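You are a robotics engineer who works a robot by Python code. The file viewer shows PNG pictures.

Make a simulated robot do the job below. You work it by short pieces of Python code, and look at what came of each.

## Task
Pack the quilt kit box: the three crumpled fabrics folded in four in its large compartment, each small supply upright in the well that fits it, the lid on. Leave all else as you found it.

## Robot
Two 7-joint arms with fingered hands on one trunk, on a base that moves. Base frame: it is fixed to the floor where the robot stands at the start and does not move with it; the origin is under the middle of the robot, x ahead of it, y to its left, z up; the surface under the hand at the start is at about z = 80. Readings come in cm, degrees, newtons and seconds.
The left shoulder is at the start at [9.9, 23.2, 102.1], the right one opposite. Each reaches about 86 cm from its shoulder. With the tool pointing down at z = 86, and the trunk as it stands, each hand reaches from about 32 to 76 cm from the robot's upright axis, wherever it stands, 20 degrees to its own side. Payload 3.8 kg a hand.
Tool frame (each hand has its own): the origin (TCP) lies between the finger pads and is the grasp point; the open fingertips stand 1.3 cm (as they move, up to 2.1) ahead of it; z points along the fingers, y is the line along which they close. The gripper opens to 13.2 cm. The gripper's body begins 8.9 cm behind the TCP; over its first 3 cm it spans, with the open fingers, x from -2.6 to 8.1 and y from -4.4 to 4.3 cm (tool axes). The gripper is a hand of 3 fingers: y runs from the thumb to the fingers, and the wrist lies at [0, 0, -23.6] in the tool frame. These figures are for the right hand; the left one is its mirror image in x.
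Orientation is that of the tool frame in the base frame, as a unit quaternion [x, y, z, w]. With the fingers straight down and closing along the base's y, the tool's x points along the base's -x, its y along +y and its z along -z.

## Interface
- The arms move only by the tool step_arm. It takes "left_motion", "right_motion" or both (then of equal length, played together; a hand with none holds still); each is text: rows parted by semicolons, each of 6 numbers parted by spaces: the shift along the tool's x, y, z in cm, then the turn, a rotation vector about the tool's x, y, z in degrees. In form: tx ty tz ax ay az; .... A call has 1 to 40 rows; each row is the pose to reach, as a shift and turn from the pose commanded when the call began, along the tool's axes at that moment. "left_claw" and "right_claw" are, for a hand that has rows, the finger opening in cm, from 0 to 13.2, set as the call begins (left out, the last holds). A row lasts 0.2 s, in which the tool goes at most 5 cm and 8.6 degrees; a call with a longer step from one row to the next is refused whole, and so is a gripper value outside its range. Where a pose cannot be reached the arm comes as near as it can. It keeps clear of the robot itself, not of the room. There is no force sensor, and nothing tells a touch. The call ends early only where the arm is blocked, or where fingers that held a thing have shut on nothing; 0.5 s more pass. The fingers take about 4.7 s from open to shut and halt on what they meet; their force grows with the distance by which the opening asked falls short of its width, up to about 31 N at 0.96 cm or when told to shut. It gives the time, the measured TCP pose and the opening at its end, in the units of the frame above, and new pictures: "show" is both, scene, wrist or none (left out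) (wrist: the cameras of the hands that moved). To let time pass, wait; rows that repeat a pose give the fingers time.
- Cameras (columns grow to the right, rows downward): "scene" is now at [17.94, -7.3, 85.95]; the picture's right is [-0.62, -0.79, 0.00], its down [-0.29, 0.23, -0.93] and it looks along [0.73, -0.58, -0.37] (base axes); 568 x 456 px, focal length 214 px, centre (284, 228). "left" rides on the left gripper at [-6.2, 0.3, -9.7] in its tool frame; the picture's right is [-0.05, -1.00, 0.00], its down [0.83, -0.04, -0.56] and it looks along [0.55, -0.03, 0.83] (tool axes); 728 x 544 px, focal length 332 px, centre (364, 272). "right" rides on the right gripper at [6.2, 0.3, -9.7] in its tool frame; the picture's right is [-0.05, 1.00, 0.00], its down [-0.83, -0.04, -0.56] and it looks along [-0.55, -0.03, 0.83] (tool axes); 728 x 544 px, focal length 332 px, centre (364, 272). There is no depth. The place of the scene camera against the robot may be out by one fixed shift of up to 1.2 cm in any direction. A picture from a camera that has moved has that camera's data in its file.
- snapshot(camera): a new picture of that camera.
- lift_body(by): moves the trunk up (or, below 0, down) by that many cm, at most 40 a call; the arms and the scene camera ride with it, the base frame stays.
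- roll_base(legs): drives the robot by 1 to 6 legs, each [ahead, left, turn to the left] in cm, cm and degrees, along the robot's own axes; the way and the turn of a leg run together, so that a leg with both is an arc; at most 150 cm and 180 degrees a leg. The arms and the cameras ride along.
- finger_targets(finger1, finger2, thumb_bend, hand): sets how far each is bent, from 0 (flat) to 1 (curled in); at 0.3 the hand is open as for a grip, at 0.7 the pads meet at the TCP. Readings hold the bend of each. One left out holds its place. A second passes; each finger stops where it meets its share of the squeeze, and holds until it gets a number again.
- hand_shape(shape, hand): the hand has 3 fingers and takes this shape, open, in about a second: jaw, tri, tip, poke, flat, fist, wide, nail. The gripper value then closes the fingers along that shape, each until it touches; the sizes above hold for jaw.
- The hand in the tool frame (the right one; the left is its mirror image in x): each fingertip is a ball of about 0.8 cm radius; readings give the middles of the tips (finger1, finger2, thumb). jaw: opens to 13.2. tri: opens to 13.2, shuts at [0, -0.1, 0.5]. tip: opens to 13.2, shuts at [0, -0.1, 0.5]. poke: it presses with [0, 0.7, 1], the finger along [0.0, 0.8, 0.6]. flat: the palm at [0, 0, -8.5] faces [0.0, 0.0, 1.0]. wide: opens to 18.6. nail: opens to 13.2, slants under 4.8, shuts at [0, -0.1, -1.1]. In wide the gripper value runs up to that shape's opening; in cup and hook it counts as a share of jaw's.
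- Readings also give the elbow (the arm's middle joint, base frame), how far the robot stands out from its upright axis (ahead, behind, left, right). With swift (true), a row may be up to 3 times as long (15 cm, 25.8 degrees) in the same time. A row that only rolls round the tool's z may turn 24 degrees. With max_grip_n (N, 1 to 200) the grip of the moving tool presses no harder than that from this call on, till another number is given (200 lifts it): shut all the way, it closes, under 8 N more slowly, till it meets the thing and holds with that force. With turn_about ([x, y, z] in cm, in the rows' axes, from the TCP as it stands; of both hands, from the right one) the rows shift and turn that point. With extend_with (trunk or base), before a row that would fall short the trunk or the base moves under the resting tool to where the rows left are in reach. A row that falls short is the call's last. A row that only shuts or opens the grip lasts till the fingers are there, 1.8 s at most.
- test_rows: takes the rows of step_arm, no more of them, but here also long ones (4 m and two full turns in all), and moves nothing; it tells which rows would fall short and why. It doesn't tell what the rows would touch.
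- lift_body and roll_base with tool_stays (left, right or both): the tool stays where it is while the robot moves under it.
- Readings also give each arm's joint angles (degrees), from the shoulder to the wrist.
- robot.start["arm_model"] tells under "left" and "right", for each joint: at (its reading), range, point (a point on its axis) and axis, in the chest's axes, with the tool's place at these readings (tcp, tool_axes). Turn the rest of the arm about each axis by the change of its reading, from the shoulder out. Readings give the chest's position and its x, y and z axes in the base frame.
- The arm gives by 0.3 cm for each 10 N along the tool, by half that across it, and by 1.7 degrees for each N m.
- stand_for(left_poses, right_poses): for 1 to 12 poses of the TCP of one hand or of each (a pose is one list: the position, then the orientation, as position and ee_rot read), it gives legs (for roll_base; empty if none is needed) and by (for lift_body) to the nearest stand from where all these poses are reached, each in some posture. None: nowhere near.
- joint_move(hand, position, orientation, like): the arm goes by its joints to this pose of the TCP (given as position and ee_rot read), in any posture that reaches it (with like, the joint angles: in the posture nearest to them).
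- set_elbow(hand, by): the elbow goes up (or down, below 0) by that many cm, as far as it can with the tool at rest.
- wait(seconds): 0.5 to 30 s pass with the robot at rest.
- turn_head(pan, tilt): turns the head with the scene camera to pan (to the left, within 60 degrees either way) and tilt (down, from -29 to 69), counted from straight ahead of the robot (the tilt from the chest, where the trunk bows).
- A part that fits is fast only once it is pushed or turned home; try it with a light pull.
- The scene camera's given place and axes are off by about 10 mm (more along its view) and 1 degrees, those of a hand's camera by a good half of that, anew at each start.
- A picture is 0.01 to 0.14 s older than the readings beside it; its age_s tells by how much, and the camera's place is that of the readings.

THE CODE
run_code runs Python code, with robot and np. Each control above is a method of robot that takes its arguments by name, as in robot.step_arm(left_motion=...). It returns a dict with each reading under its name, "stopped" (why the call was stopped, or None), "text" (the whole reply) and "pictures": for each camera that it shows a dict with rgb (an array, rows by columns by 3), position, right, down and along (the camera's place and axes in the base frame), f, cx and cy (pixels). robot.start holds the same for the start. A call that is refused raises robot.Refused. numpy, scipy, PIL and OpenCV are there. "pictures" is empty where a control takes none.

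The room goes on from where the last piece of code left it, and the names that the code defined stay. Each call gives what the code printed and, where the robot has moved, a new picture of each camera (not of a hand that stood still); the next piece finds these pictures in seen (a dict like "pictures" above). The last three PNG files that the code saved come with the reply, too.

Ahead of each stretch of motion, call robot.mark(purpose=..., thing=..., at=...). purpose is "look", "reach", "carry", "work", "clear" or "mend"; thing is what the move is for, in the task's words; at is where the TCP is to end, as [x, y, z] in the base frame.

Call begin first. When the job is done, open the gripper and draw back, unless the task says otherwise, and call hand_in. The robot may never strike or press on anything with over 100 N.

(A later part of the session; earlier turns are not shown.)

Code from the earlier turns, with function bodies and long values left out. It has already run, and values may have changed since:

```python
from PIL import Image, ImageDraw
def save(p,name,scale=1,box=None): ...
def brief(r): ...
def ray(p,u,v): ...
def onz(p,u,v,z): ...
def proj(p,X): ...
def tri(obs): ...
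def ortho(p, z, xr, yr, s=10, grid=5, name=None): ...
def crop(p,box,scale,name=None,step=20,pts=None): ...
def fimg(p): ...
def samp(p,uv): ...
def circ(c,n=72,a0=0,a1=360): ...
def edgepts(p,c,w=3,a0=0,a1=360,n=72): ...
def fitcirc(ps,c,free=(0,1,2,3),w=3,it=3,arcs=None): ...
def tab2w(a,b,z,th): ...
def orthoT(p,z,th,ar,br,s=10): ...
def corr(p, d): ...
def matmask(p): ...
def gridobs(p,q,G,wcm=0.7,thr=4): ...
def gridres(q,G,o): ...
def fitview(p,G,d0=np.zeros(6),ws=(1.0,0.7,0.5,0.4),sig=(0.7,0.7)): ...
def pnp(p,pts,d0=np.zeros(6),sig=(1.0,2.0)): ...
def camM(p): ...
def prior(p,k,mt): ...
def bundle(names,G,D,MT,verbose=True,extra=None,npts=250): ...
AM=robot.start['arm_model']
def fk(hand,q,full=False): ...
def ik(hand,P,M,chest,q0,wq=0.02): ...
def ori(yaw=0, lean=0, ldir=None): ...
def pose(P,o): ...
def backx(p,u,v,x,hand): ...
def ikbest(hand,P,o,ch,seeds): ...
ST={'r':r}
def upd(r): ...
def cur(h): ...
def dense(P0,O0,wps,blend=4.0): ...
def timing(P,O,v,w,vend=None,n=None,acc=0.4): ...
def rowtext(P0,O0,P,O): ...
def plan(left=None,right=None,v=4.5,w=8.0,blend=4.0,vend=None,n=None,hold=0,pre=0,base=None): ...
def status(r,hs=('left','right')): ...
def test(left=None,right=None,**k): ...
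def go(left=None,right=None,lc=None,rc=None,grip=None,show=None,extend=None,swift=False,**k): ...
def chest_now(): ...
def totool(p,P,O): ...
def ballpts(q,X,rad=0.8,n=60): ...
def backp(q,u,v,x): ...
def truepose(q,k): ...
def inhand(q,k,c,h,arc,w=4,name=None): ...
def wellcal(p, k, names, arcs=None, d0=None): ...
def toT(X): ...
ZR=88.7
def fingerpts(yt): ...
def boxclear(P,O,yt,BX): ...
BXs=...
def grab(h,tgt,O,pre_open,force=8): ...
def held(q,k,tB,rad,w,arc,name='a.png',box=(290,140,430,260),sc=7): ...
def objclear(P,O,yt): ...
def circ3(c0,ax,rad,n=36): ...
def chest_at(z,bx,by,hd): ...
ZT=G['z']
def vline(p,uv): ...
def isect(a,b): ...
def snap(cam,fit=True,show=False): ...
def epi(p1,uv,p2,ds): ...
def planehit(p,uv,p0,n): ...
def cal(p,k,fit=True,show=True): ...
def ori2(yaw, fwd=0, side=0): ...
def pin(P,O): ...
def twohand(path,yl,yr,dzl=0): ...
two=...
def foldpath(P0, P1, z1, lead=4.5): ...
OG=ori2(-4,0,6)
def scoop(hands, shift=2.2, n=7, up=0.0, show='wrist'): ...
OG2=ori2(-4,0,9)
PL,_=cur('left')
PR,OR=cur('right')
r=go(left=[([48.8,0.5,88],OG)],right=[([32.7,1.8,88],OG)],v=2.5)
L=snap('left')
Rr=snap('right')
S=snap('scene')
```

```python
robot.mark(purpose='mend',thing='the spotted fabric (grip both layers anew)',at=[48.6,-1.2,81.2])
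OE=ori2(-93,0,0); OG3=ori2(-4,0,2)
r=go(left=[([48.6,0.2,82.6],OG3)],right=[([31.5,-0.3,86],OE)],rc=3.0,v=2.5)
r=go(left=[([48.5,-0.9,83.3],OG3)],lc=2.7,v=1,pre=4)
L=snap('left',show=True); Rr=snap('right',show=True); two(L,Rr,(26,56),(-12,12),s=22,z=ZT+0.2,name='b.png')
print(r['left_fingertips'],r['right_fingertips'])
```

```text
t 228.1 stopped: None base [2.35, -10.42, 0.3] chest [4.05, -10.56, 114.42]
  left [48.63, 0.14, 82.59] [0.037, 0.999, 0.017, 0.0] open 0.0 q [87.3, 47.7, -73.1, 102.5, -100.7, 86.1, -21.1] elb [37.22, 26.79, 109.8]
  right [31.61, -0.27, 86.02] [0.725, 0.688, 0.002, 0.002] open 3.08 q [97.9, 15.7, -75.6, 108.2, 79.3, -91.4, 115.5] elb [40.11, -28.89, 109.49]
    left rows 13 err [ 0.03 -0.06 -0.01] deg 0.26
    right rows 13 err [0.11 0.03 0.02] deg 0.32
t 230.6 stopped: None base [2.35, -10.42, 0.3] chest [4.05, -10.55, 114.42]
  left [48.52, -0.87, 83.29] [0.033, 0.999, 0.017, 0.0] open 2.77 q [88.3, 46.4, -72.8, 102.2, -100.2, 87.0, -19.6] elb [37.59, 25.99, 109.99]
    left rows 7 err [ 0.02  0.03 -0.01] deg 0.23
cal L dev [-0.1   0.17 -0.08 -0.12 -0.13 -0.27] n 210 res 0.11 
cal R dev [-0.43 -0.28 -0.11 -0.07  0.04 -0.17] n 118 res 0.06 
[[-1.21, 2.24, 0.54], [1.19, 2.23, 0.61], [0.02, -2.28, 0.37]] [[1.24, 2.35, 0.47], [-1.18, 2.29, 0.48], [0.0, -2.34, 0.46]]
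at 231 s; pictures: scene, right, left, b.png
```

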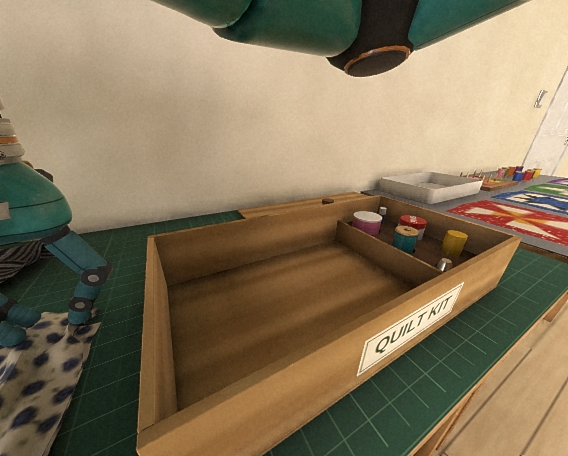

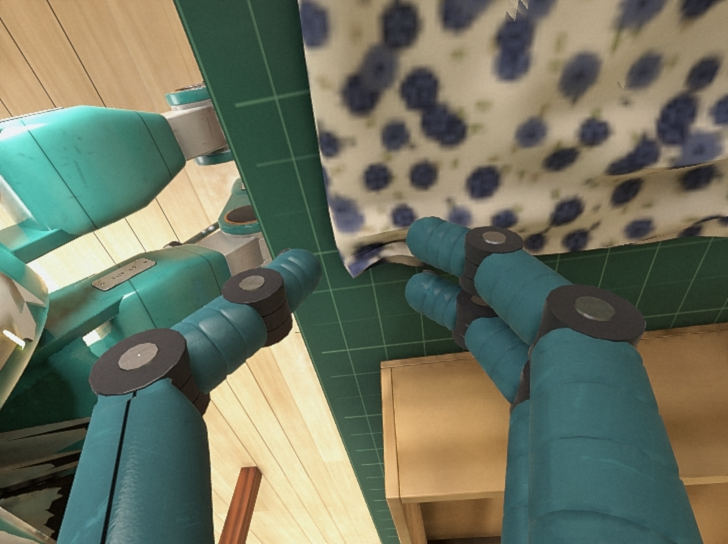

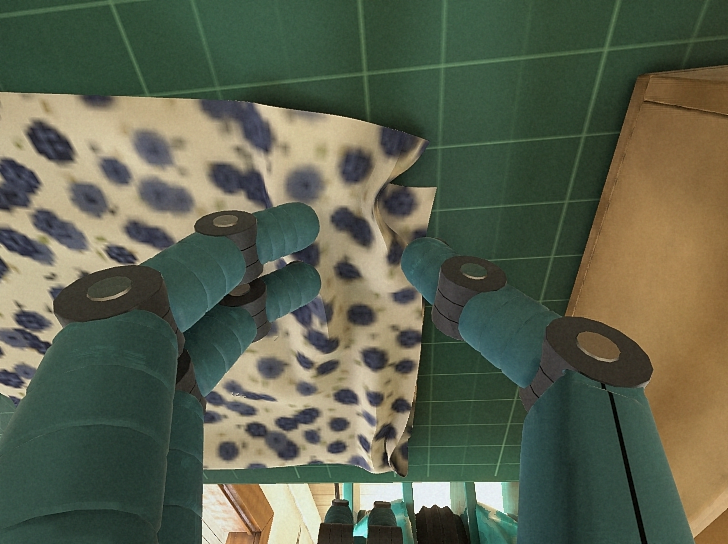

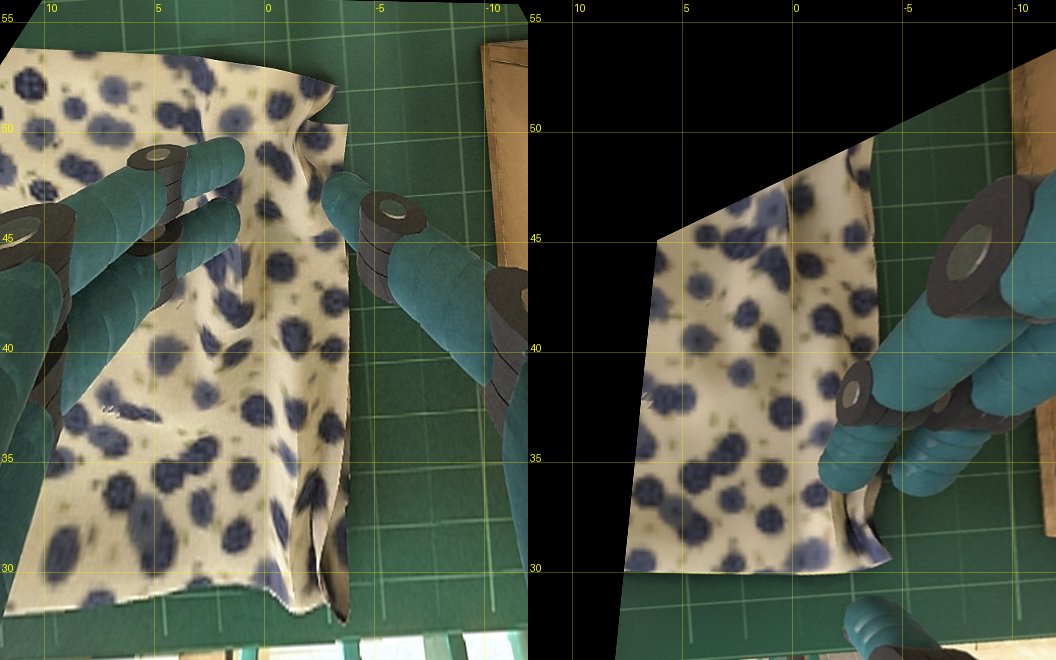

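```python
import inspect,time
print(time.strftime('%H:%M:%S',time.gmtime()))
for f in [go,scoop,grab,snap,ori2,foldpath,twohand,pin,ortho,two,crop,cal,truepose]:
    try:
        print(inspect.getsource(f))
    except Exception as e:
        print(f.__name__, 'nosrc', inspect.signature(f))
status()
```

```text
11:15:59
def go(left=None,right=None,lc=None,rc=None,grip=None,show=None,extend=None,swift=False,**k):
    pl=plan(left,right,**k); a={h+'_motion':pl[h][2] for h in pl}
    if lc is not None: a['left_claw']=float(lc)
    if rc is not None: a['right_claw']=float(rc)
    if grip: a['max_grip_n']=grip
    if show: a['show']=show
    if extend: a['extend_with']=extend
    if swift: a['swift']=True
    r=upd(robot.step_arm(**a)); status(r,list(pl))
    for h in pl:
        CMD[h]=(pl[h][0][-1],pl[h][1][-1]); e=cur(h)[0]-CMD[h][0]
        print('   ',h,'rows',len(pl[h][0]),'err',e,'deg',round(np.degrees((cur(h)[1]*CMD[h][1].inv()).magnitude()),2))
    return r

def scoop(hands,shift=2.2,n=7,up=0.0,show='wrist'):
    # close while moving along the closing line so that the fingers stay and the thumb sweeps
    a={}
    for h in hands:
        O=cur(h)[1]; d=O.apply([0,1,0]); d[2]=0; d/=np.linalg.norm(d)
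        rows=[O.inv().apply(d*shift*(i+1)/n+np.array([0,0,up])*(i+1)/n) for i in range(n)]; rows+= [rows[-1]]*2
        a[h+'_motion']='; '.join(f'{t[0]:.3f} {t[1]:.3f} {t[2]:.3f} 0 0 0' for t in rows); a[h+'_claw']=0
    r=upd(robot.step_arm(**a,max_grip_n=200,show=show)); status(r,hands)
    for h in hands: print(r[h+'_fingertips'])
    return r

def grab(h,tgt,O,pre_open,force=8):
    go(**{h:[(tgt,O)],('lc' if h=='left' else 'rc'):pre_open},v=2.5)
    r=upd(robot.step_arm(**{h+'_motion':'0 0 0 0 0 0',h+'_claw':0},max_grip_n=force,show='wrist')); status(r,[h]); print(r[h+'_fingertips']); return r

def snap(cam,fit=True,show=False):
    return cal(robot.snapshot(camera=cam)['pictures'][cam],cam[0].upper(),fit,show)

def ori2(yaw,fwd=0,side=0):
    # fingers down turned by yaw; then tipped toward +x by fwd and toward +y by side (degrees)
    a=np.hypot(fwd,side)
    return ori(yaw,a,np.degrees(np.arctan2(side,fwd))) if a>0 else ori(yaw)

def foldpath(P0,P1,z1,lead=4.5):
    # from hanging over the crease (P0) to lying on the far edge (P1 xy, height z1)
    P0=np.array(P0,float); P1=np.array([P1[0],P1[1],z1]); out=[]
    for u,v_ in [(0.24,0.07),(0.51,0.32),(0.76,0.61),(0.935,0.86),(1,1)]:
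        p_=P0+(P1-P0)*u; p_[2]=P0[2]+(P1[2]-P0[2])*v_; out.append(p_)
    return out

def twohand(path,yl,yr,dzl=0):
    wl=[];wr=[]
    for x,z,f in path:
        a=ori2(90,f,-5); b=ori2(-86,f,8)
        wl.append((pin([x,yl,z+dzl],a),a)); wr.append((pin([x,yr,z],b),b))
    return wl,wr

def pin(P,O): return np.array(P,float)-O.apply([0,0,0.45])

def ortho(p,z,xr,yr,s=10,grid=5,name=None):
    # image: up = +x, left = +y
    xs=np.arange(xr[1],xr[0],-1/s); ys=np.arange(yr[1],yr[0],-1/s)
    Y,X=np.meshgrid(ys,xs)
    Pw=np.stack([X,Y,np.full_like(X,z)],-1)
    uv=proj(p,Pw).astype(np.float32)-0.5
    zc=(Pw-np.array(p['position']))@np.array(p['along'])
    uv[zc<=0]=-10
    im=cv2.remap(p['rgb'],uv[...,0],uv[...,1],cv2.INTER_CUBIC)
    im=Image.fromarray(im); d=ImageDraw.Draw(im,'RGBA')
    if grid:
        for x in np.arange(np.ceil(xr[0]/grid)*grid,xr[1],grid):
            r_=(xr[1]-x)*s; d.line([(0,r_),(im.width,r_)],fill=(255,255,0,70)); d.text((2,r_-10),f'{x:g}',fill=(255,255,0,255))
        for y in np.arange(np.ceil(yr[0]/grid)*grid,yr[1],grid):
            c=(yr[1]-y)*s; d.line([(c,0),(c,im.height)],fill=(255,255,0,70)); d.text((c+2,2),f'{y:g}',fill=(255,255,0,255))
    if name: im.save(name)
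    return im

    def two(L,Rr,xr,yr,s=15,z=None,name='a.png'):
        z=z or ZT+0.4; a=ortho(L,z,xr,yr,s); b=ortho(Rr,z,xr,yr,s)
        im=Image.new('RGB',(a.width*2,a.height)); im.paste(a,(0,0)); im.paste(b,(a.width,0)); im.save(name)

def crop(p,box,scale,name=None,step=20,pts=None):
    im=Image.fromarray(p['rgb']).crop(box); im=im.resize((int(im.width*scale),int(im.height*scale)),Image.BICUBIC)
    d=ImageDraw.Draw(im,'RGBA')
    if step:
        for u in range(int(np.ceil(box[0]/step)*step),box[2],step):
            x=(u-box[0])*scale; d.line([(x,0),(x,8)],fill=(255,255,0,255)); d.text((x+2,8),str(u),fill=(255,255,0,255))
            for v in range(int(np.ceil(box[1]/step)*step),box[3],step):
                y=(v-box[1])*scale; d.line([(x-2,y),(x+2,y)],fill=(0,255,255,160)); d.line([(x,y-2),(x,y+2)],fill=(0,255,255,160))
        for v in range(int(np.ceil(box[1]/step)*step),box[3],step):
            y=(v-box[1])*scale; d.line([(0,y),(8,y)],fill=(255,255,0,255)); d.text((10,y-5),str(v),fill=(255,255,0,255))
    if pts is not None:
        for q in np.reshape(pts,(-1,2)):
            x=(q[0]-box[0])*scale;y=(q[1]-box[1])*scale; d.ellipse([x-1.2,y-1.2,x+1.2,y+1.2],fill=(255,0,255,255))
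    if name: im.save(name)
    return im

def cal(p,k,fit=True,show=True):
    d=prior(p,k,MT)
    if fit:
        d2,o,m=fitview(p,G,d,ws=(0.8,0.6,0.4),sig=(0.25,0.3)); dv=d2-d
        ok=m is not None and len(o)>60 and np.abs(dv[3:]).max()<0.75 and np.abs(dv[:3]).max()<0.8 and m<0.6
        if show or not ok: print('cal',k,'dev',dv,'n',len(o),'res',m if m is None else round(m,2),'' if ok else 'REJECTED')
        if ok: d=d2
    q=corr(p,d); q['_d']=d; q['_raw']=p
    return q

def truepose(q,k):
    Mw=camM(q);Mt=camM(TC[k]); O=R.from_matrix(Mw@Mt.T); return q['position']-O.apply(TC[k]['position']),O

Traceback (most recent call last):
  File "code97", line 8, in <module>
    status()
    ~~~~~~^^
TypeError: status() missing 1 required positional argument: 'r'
at 231 s; pictures: none, as the robot has not moved
```

```python
L=snap('left',show=True); Rr=snap('right',show=True)
save(L,'l.png'); save(Rr,'r.png')
two(L,Rr,(25,60),(-10,28),s=18,name='a.png')
print(cur('left'),cur('right'))
```

```text
cal L dev [-0.1   0.15 -0.11 -0.11 -0.13 -0.27] n 211 res 0.12 
cal R dev [-0.42 -0.29 -0.11 -0.06  0.04 -0.17] n 119 res 0.06 
(array([48.52, -0.87, 83.29]), Rotation.from_matrix(array([[-1.  ,  0.07,  0.  ],
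                            [ 0.07,  1.  ,  0.03],
                            [ 0.  ,  0.03, -1.  ]]))) (array([31.6 , -0.25, 86.01]), Rotation.from_matrix(array([[ 0.05,  1.  ,  0.01],
                            [ 1.  , -0.05, -0.  ],
                            [ 0.  ,  0.01, -1.  ]])))
at 231 s; pictures: l.png, r.png, a.png
```

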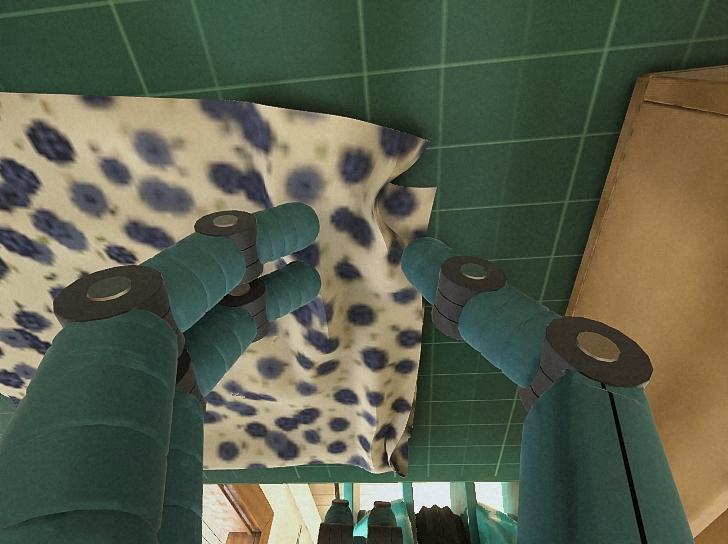

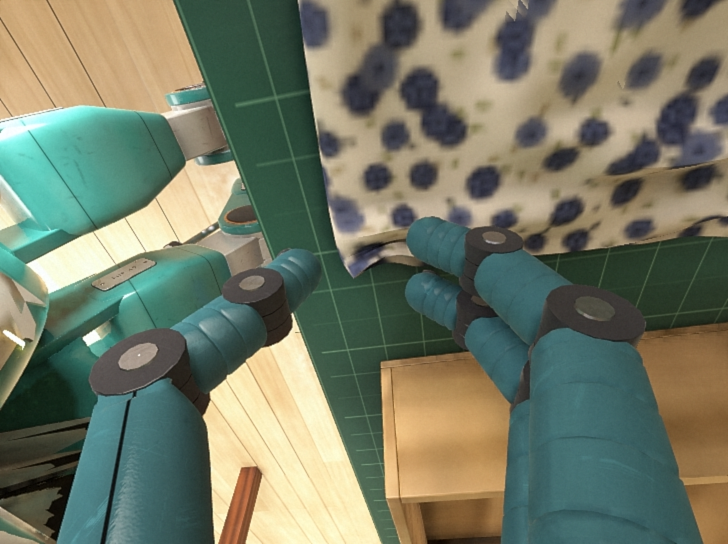

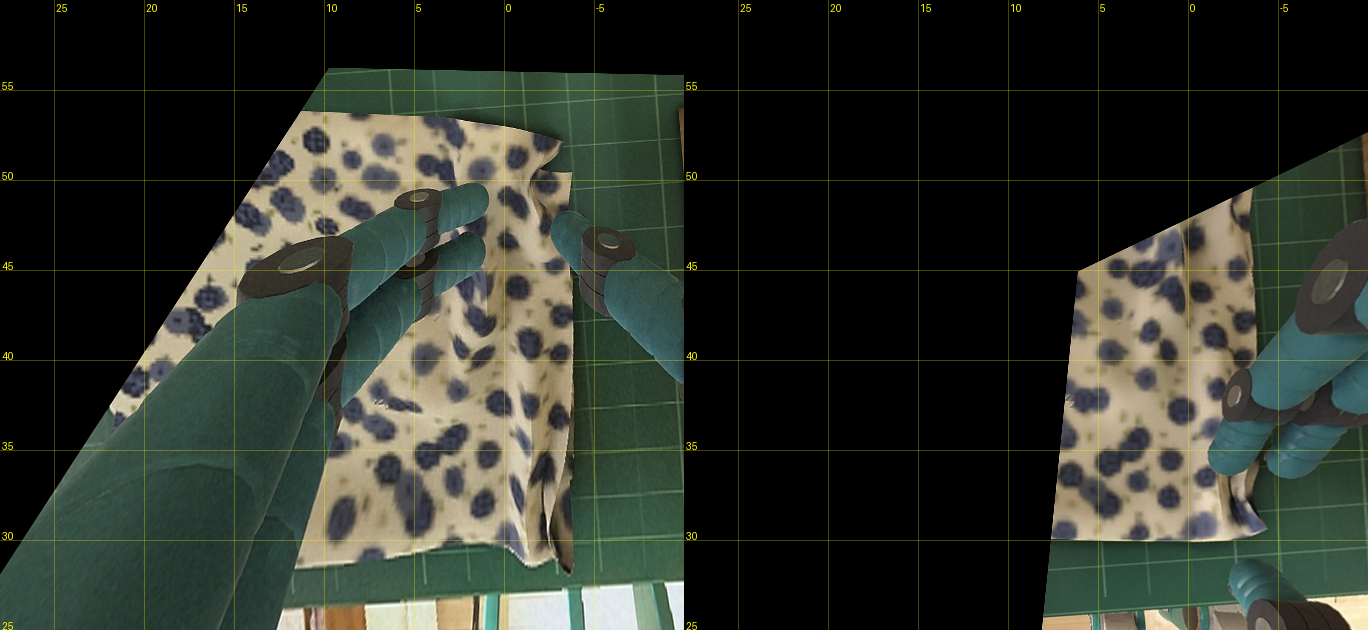

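```python
r=ST['r']; print(r['left_fingertips'], r['right_fingertips'])
Pl,Ol=truepose(L,'L'); Pr,Or_=truepose(Rr,'R'); print(Pl,Pl-cur('left')[0],Pr,Pr-cur('right')[0])
im=ortho(L,ZT+0.3,(44,55),(-7,5),s=60,grid=1)
d=ImageDraw.Draw(im)
ft=r['left_fingertips']
print(type(ft))
im.save('a.png')
im=ortho(Rr,ZT+0.3,(26,38),(-7,5),s=60,grid=1); im.save('b.png')
```

```text
[[-1.21, 2.24, 0.54], [1.19, 2.23, 0.61], [0.02, -2.28, 0.37]] [[1.24, 2.35, 0.47], [-1.18, 2.29, 0.48], [0.0, -2.34, 0.46]]
[48.7  -0.88 83.52] [ 0.18 -0.01  0.23] [31.71 -0.36 86.5 ] [ 0.11 -0.11  0.49]
<class 'list'>
at 231 s; pictures: a.png, b.png
```

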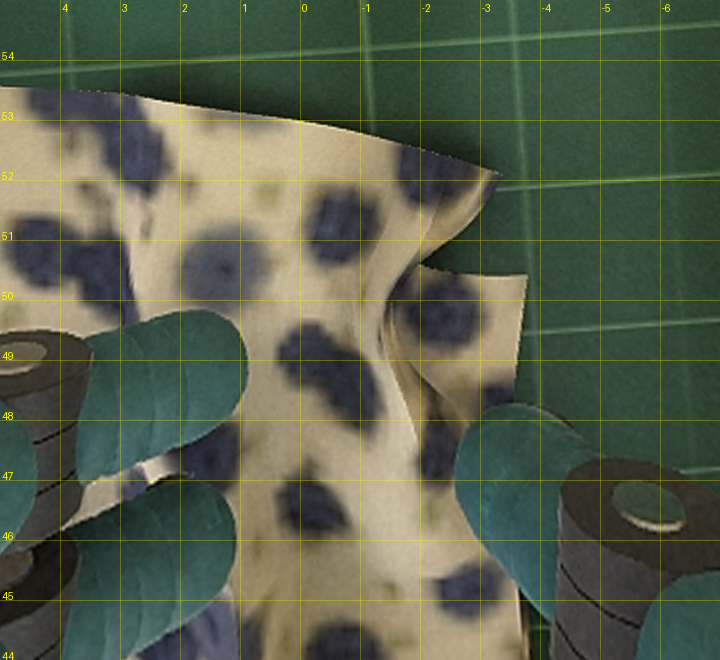

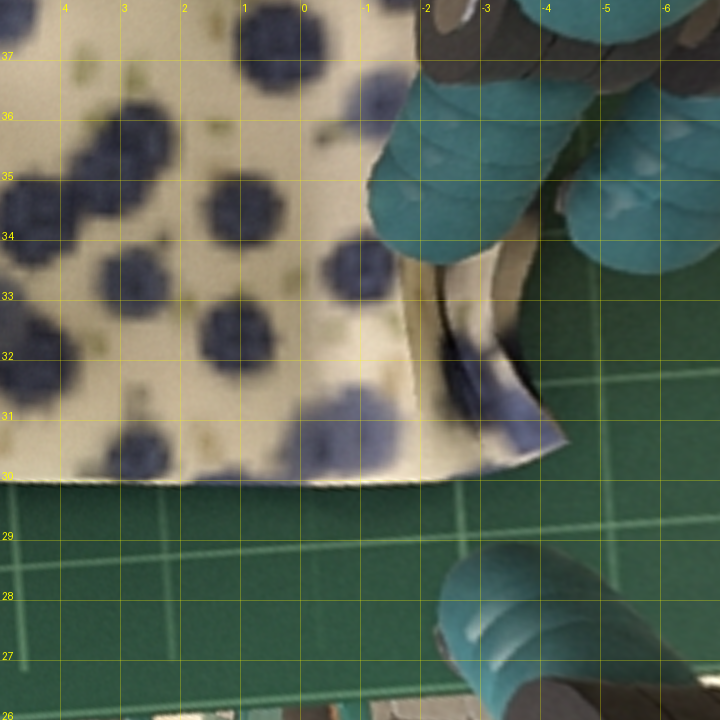

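```python
robot.mark(purpose='reach',thing='spotted fabric',at=[48.75,-0.8,81.1])
go(left=[([48.75,-0.8,81.08],OG3)],right=[([31.25,-1.05,81.25],OE)],v=1.8,show='wrist')
```

```text
t 232.1 stopped: None base [2.35, -10.43, 0.3] chest [4.0, -10.58, 114.45]
  left [48.7, -0.87, 81.28] [0.037, 0.999, 0.017, -0.003] open 2.81 q [86.7, 45.3, -73.9, 100.2, -101.8, 85.3, -21.1] elb [37.49, 25.69, 108.9]
  right [31.29, -1.03, 81.55] [0.726, 0.688, 0.004, 0.0] open 3.16 q [93.4, 15.8, -80.0, 108.0, 73.9, -88.2, 114.9] elb [39.59, -29.81, 106.8]
    left rows 5 err [-0.05 -0.07  0.2 ] deg 0.37
    right rows 5 err [0.04 0.02 0.3 ] deg 0.46
at 232 s; pictures: scene, right, left
```

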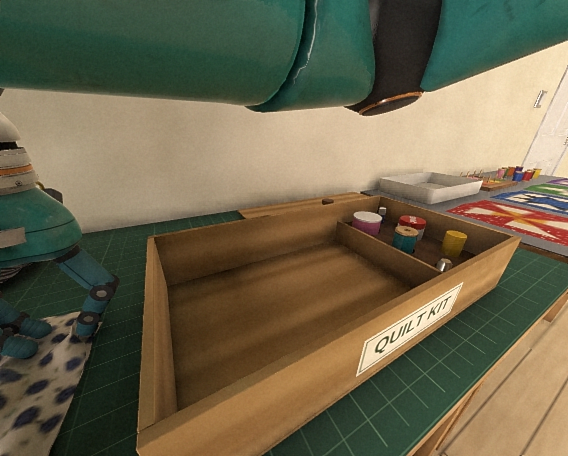

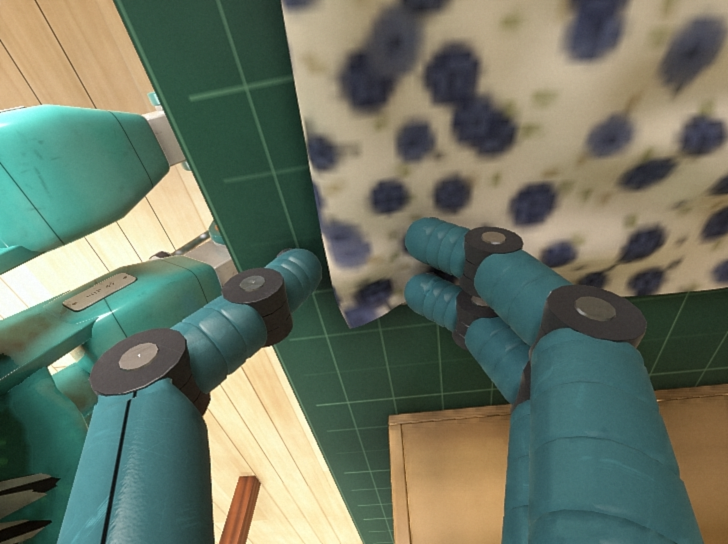

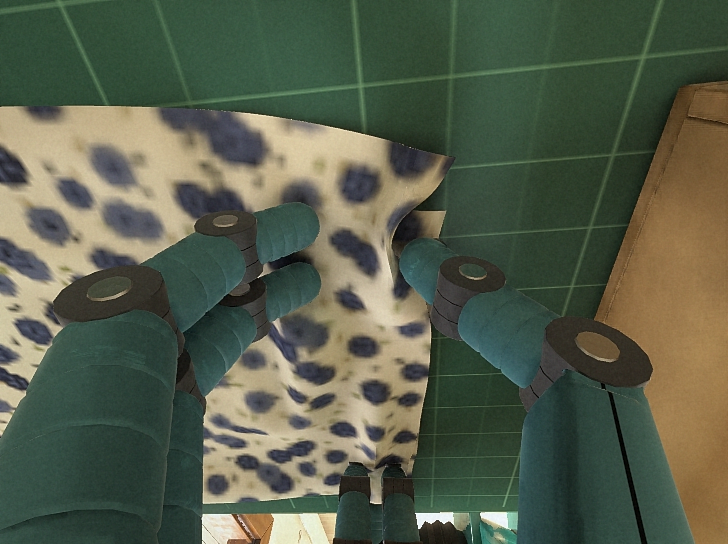

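```python
def scoop2(spec,n=6,show='wrist',grip=200,hold=2):
    a={}
    for h,(shift,up) in spec.items():
        O=cur(h)[1]; d=O.apply([0,1,0]); d[2]=0; d/=np.linalg.norm(d)
        rows=[O.inv().apply(d*shift*(i+1)/n+np.array([0,0,up])*(i+1)/n) for i in range(n)]; rows+= [rows[-1]]*hold
        a[h+'_motion']='; '.join(f'{t[0]:.3f} {t[1]:.3f} {t[2]:.3f} 0 0 0' for t in rows); a[h+'_claw']=0
    r=upd(robot.step_arm(**a,max_grip_n=grip,show=show)); status(r,list(spec))
    for h in spec: print(r[h+'_fingertips'])
    return r
robot.mark(purpose='reach',thing='spotted fabric',at=[48.8,0.4,81.3])
r=scoop2({'left':(1.25,0.0),'right':(0.5,0.08)},n=5)
```

```text
t 234.0 stopped: None base [2.35, -10.42, 0.3] chest [3.99, -10.58, 114.42]
  left [48.68, 0.36, 81.3] [0.038, 0.999, 0.019, -0.005] open 0.0 q [86.3, 47.1, -73.7, 101.1, -101.5, 85.3, -22.1] elb [37.09, 26.7, 109.11]
  right [31.88, -1.05, 81.71] [0.726, 0.688, 0.004, 0.0] open 0.0 q [93.5, 16.2, -79.6, 107.5, 74.2, -88.1, 113.9] elb [39.72, -30.0, 107.0]
[[-1.23, 0.4, 0.46], [1.2, 0.45, 0.58], [0.0, -0.75, 0.47]]
[[1.21, 0.77, 0.59], [-1.21, 0.89, 0.6], [0.08, -0.67, 0.48]]
at 234 s; pictures: scene, right, left
```

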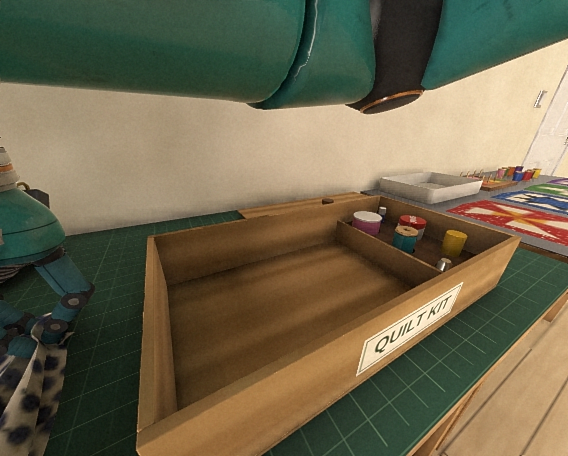

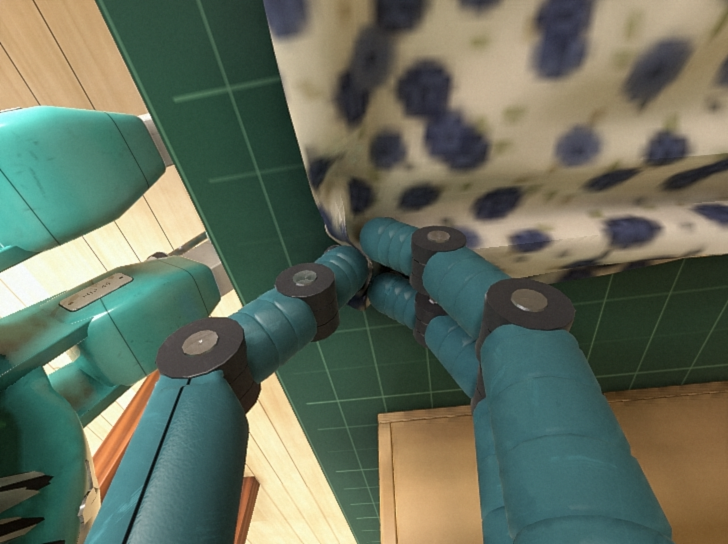

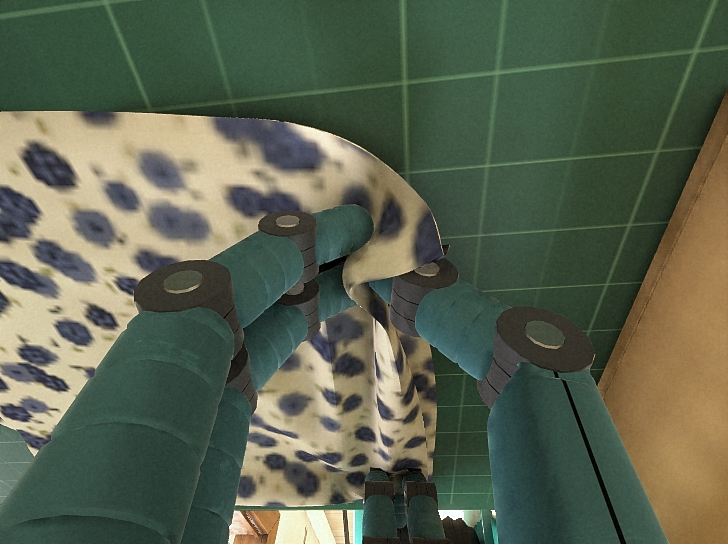

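```python
robot.mark(purpose='carry',thing='spotted fabric',at=[48.7,0.6,88])
go(left=[([48.7,0.6,88.0],OG3)],right=[([31.7,-0.8,88.2],OE)],v=2.0,show='both')
```

```text
t 235.8 stopped: None base [2.35, -10.42, 0.3] chest [4.05, -10.55, 114.42]
  left [48.72, 0.67, 87.82] [0.033, 0.999, 0.015, 0.002] open 0.0 q [91.1, 50.7, -69.6, 105.0, -95.9, 90.1, -20.5] elb [37.2, 27.6, 112.41]
  right [31.69, -0.81, 87.82] [0.726, 0.688, -0.001, 0.0] open 0.0 q [99.2, 17.0, -73.8, 109.3, 82.0, -92.6, 115.6] elb [40.38, -29.4, 110.61]
    left rows 5 err [ 0.02  0.07 -0.18] deg 0.46
    right rows 5 err [-0.01 -0.01 -0.38] deg 0.14
at 236 s; pictures: scene, right, left
```

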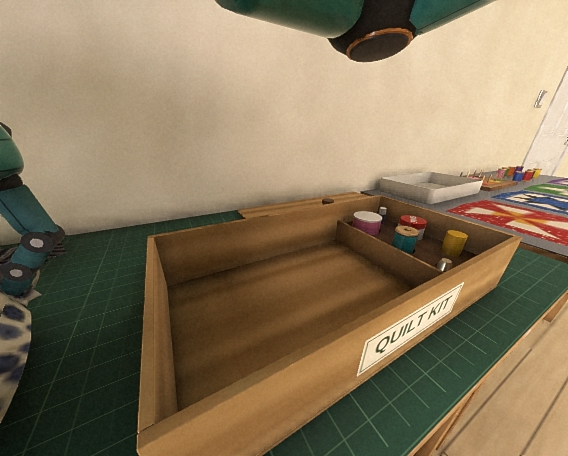

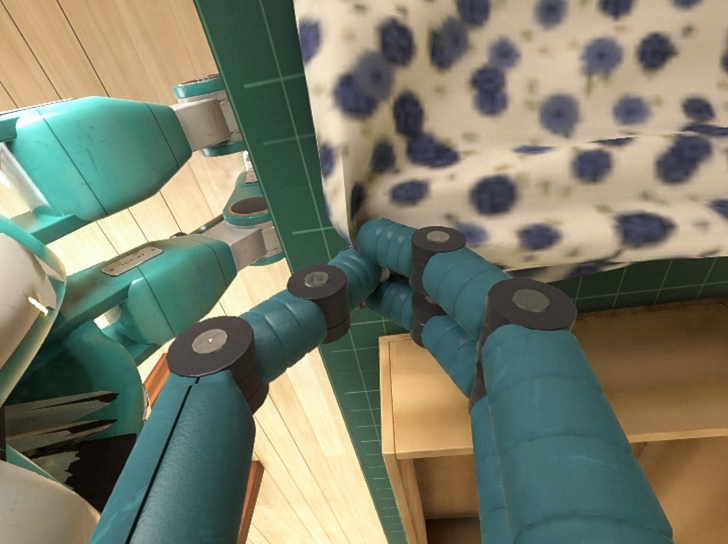

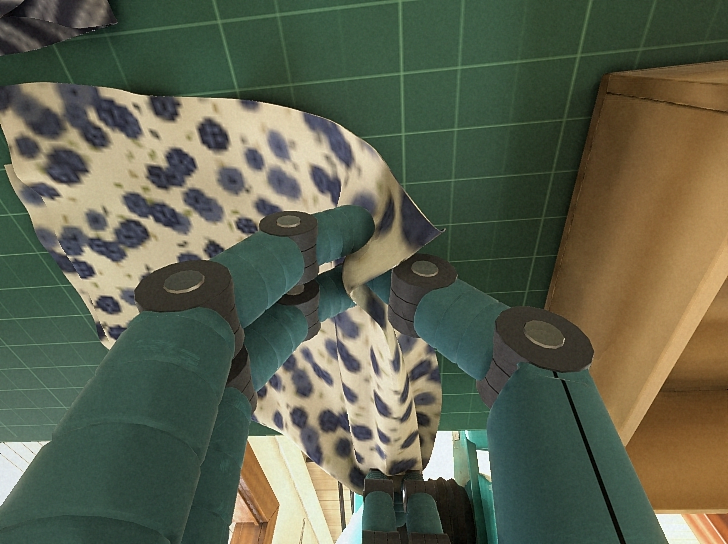

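```python
crop(seen['scene'],(0,200,140,456),4,'a.png',step=0); crop(seen['left'],(250,130,520,500),3,'b.png',step=0); crop(seen['right'],(280,150,728,330),3,'c.png',step=0)
print(ST['r']['left_fingertips'],ST['r']['right_fingertips'])
```

```text
[[-1.23, 0.4, 0.46], [1.21, 0.44, 0.48], [0.0, -0.72, 0.27]] [[1.23, 0.71, 0.46], [-1.22, 0.67, 0.48], [-0.08, -0.27, 0.43]]
at 236 s; pictures: a.png, b.png, c.png
```

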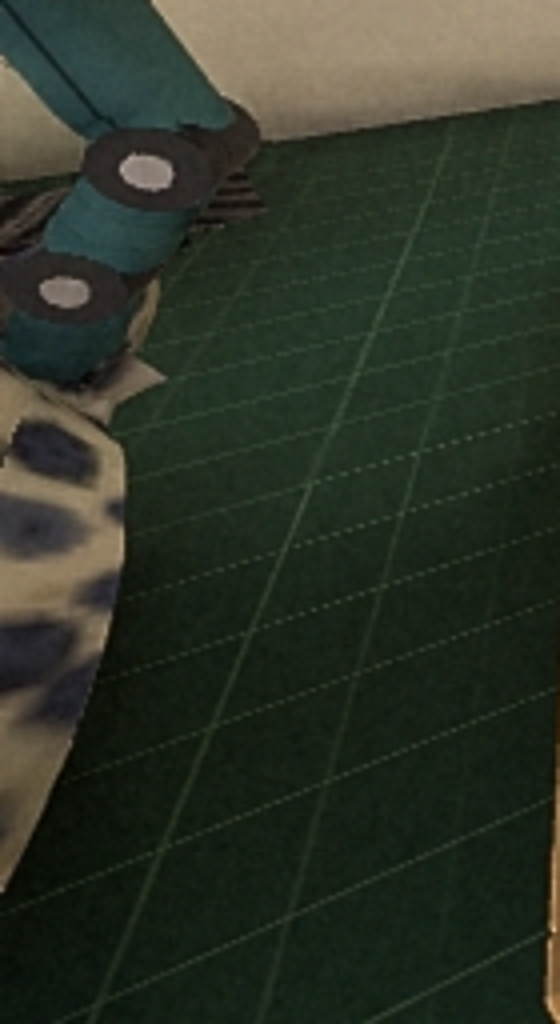

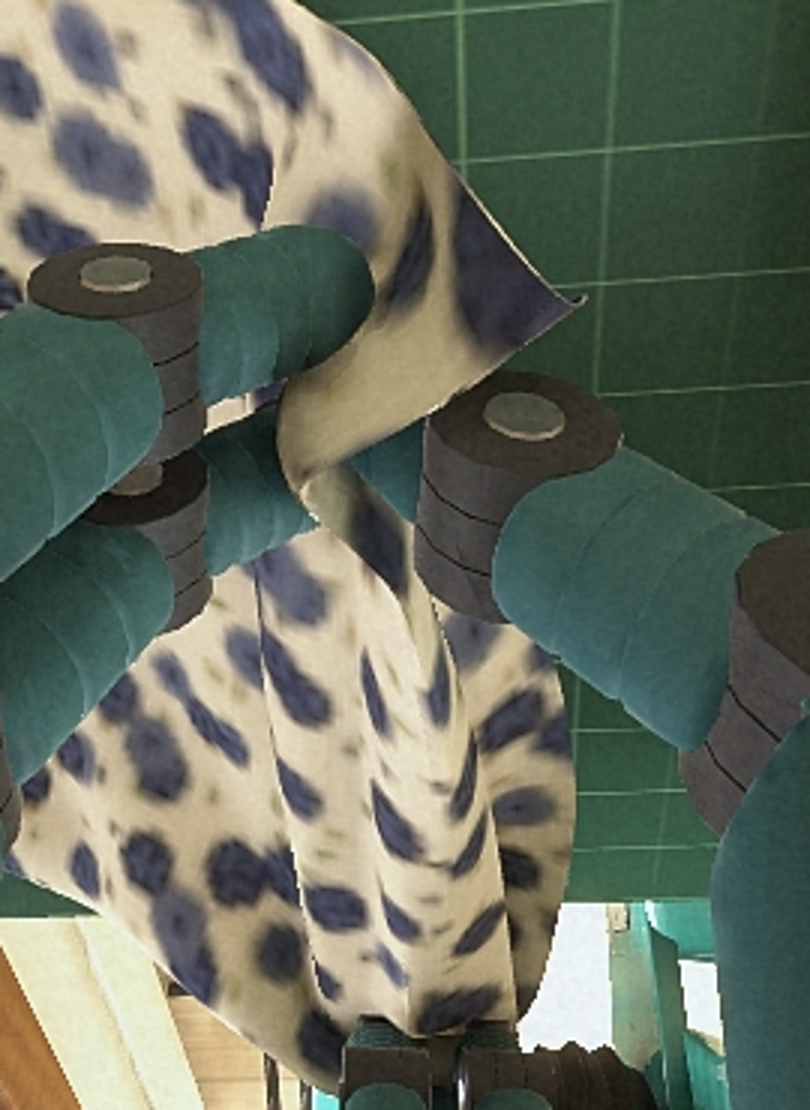

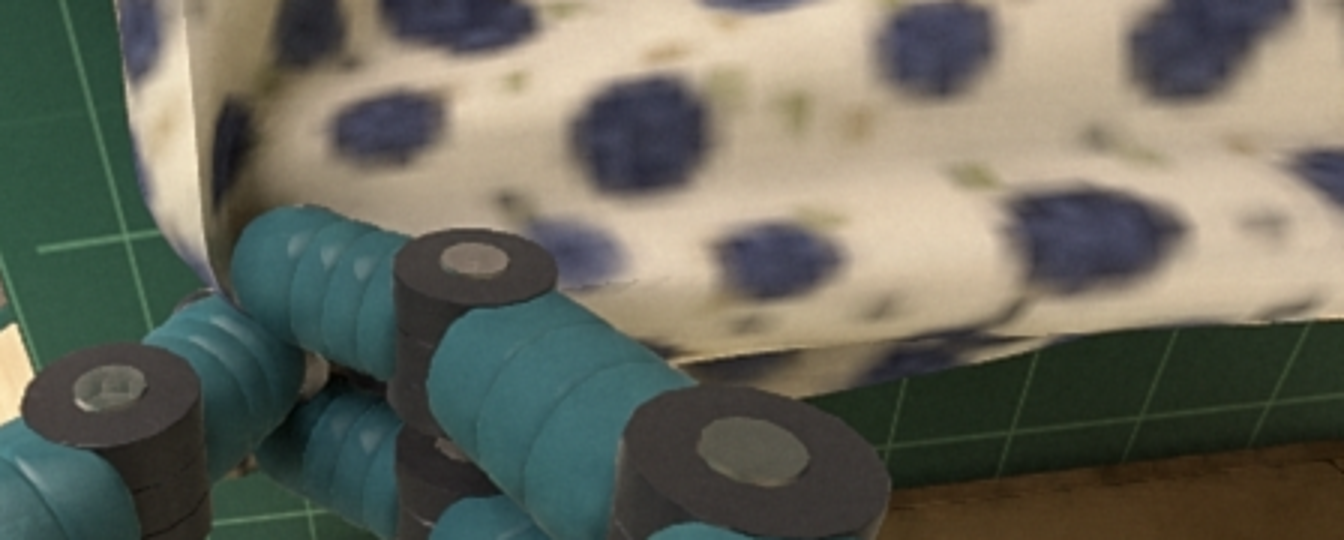

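```python
status(ST['r'])
S=snap('scene',show=True)
crop(S,(130,190,400,456),4,'a.png',step=20)
print(S['position'])
```

```text
t 235.8 stopped: None base [2.35, -10.42, 0.3] chest [4.05, -10.55, 114.42]
  left [48.72, 0.67, 87.82] [0.033, 0.999, 0.015, 0.002] open 0.0 q [91.1, 50.7, -69.6, 105.0, -95.9, 90.1, -20.5] elb [37.2, 27.6, 112.41]
  right [31.69, -0.81, 87.82] [0.726, 0.688, -0.001, 0.0] open 0.0 q [99.2, 17.0, -73.8, 109.3, 82.0, -92.6, 115.6] elb [40.38, -29.4, 110.61]
cal S dev [ 0.03  0.03 -0.02 -0.12  0.01 -0.03] n 296 res 0.11 
[ 25.31 -15.48 101.12]
at 236 s; pictures: a.png
```

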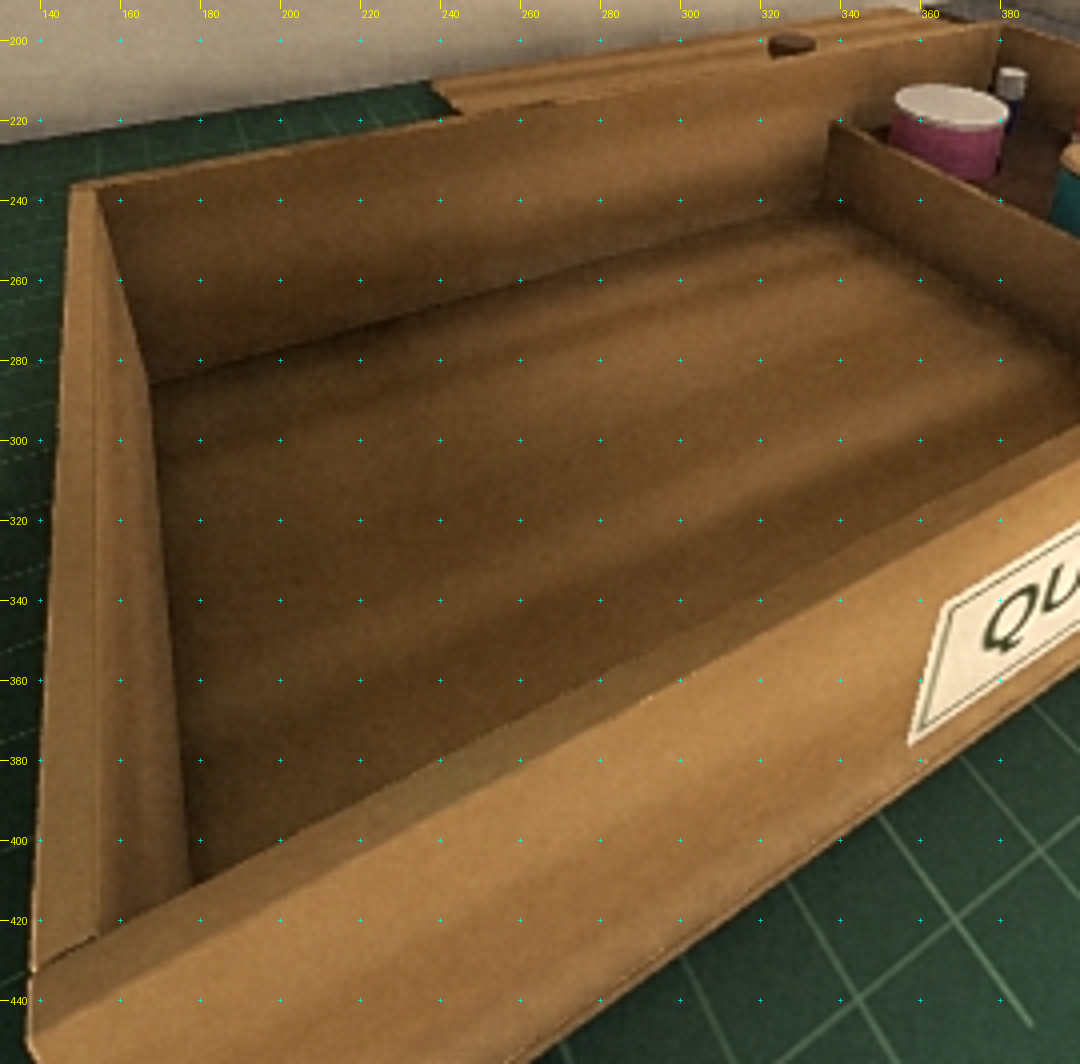

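```python
print(BXs if 'BXs' in globals() else None, ZR)
for nm,uv in [('FLout',(147.5,236)),('FLin',(154,237)),('NLin',(154.3,423.5)),('NLout',(136.5,451)),('nearin2',(400,295.5)),('farin2',(379,196))]:
    print(nm,onz(S,[uv],ZR) if False else planehit(S,uv,np.array([0,0,ZR]),np.array([0,0,1.])))
# floor corner: far-left inner bottom
fl=planehit(S,(154,237),np.array([0,0,ZR]),np.array([0,0,1.]))
o,d=ray(S,167.3,286.3); t=((fl[:2]-o[:2])@d[:2])/(d[:2]@d[:2]); print('floor corner',o+d*t)
o,d=ray(S,336,241.5); 
fr=planehit(S,(379,196),np.array([0,0,ZR]),np.array([0,0,1.])); e=(fr-fl)/np.linalg.norm(fr-fl); n=np.array([-e[1],e[0],0]); print('floor corner2',planehit(S,(336,241.5),fl,n),'div top',planehit(S,(337.5,221),fl,n),np.degrees(np.arctan2(n[1],n[0])))
```

```text
{'blue': {'a0': 31.8, 'a1': 52.97, 'b0': -56.16, 'b1': -14}, 'yellow': {'a0': 31.77, 'a1': 53, 'b0': -56.38, 'b1': -14}, 'pins': {'a0': 31.77, 'a1': 53, 'b0': -56.27, 'b1': -14}, 'thimble': {'a0': 31.66, 'a1': 53, 'b0': -56.4, 'b1': -14}, 'spool': {'a0': 31.66, 'a1': 53, 'b0': -56.3, 'b1': -14}} 88.7
FLout [54.18 -9.86 88.7 ]
FLin [ 53.56 -10.63  88.7 ]
NLin [ 32.43 -12.33  88.7 ]
NLout [ 31.68 -11.73  88.7 ]
nearin2 [ 33.88 -30.18  88.7 ]
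farin2 [ 56.98 -52.02  88.7 ]
floor corner [ 53.56 -10.64  80.95]
floor corner2 [ 56.11 -41.45  80.41] div top [ 56.08 -41.13  85.04] 4.720278385935177
at 236 s; pictures: none, as the robot has not moved
```

```python
BO=np.array([32.43,-12.33,0]); BA=np.radians(4.65); EU=np.array([np.cos(BA),np.sin(BA),0]); EV=np.array([np.sin(BA),-np.cos(BA),0]); ZF=81.0
def bx(u,v,z): return BO+EU*u+EV*v+np.array([0,0,z])
def tobx(P): 
    P=np.asarray(P,float); return np.stack([(P-BO)@EU,(P-BO)@EV,P[...,2]],-1)
def pair(c,ang,sep,z,fl,fr,yl0,yr0,a0,sl=0,sr=0,dzl=0):
    # pinch points about centre c, line right->left at angle ang
    e=np.array([np.cos(np.radians(ang)),np.sin(np.radians(ang)),0]); c=np.array([c[0],c[1],z],float)
    a=ori2(yl0+ang-a0,fl,sl); b=ori2(yr0+ang-a0,fr,sr)
    return (pin(c+e*sep/2+[0,0,dzl],a),a),(pin(c-e*sep/2,b),b)
SEP=17.1
cB=bx(19.0,16.2,0)
wps=[((40.5,1.0),7,98,3,3),((42,-0.5),25,108,12,12),((45.5,-8),55,115,22,22),((50,-19),82,115.5,27,27),(cB,94.65,113,27,27)]
WL,WR=zip(*[pair(c,a,SEP,z,fl,fr,-4,-93,5,sl=0,sr=0) for c,a,z,fl,fr in wps])
test(left=list(WL),right=list(WR),v=3.2)
ch=chest_now()
ql=np.array(ST['r']['left_joint angles']);qr=np.array(ST['r']['right_joint angles'])
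for a,b in zip(WL,WR):
    ql,e1,p1=ik('left',a[0],a[1].as_matrix(),ch,ql); qr,e2,p2=ik('right',b[0],b[1].as_matrix(),ch,qr)
    print(a[0],ql.round(),round(e1,2),'|',b[0],qr.round(),round(e2,2))
print(AM['left']['range'],AM['right']['range'])
```

```text
21 rows: every row is in reach
left fingertips at the last pose, as now bent (base frame): [[51.8, -17.2, 112.8], [51.7, -19.6, 112.7], [52.6, -18.5, 113.4]]
right fingertips at the last pose, as now bent (base frame): [[52.4, -34.7, 112.4], [54.6, -34.7, 113.5], [53.4, -35.5, 113.0]]
[48.96  2.04 98.45] [ 99.  57. -63. 108. -87.  97. -19.] 0.0 | [31.99 -0.04 98.45] [ 110.   18.  -64.  109.   92. -100.  115.] 0.0
[ 49.66   3.11 108.44] [108.  61. -58. 109. -84. 101.  -1.] 0.0 | [ 34.16  -4.11 108.44] [ 118.   25.  -55.  113.   98. -109.   97.] 0.0
[ 50.24  -1.   115.42] [118.  56. -58. 107. -87. 104.  33.] 0.0 | [ 40.43 -15.   115.42] [ 119.   47.  -49.  119.   99. -112.   53.] 0.0
[ 50.99 -10.53 115.9 ] [124.  41. -61.  99. -94. 103.  67.] 0.0 | [ 48.61 -27.47 115.9 ] [ 108.   69.  -45.  119.   92. -107.    1.] 0.0
[ 51.78 -18.41 113.4 ] [125.  28. -65.  88. -98. 101.  81.] 0.0 | [ 53.17 -35.46 113.4 ] [ 99.  79. -45. 114.  88. -98. -29.] 0.0
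[[-66.0, 170.0], [-23.0, 147.0], [-147.0, 147.0], [2.0, 144.0], [-164.0, 164.0], [-115.0, 115.0], [-172.0, 172.0]] [[-66.0, 170.0], [-23.0, 147.0], [-147.0, 147.0], [2.0, 144.0], [-164.0, 164.0], [-115.0, 115.0], [-172.0, 172.0]]
at 236 s; pictures: scene
```

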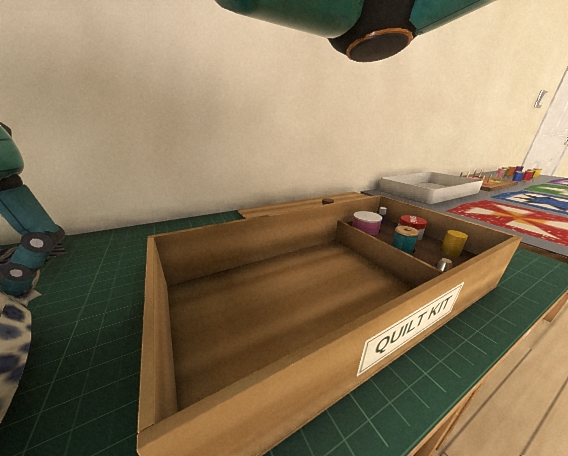

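```python
cB=bx(17.5,16.2,0)
wps=[((40.5,1.0),7,98,3,3),((42,0.3),22,110,13,16),((45.3,-6),50,116,22,25),((48.7,-18),80,116,27,28),(cB,94.65,113,27,27)]
WL,WR=zip(*[pair(c,a,SEP,z,fl,fr,-4,-93,5) for c,a,z,fl,fr in wps])
r=test(left=list(WL),right=list(WR),v=3.0)
if 'every row' in r['text']:
    robot.mark(purpose='carry',thing='spotted fabric',at=[float(x) for x in WL[-1][0]])
    go(left=list(WL),right=list(WR),v=3.0,vend=1.2,show='both')
```

```text
23 rows: every row is in reach
left fingertips at the last pose, as now bent (base frame): [[50.3, -17.3, 112.8], [50.2, -19.7, 112.7], [51.2, -18.6, 113.4]]
right fingertips at the last pose, as now bent (base frame): [[50.9, -34.8, 112.4], [53.1, -34.8, 113.5], [51.9, -35.7, 113.0]]
t 240.8 stopped: None base [2.34, -10.42, 0.3] chest [4.02, -10.5, 114.47]
  left [50.39, -18.54, 113.36] [-0.66, 0.714, -0.157, 0.173] open 0.0 q [128.5, 29.4, -68.8, 90.3, -94.1, 97.8, 83.5] elb [37.89, 10.7, 129.31]
  right [51.77, -35.46, 113.36] [0.029, 0.972, 0.004, 0.232] open 0.0 q [109.4, 84.7, -59.1, 117.1, 92.6, -91.8, -26.9] elb [25.9, -59.6, 125.7]
    left rows 22 err [ 0.1  -0.   -0.04] deg 0.32
    right rows 22 err [ 0.1   0.12 -0.04] deg 0.36
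at 241 s; pictures: scene, right, left
```

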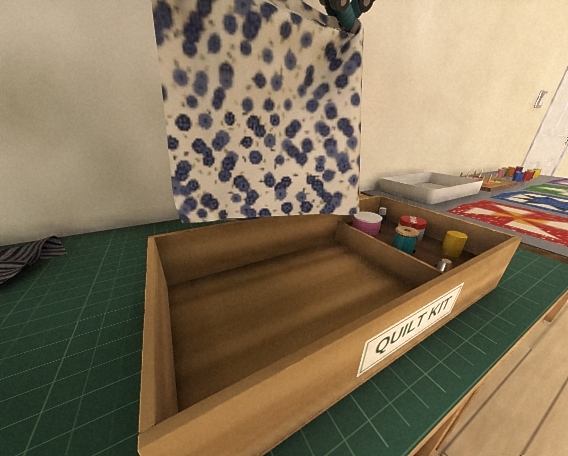

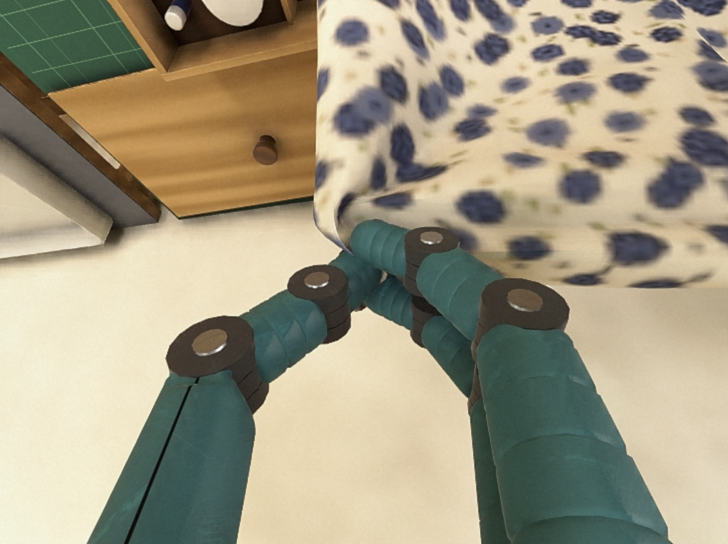

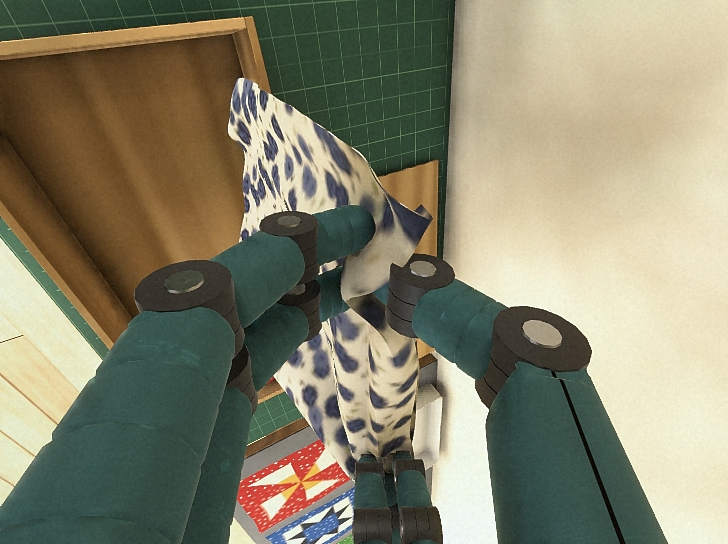

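```python
S=snap('scene',show=True); L=snap('left',fit=False); Rr=snap('right',fit=False)
crop(S,(140,140,390,250),5,'a.png',step=10); crop(L,(200,50,330,200),6,'b.png',step=10)
pu=bx(17.5,0,0)
for uv in [(180,221),(358,212),(270,216)]:
    print(tobx(planehit(S,uv,pu,EU)))
LID_R=Rr
```

```text
cal S dev [ 0.06  0.04 -0.02 -0.12  0.02 -0.02] n 424 res 0.16 
[17.5   3.17 91.72]
[17.5  31.61 88.07]
[17.5  14.29 90.36]
at 242 s; pictures: a.png, b.png
```

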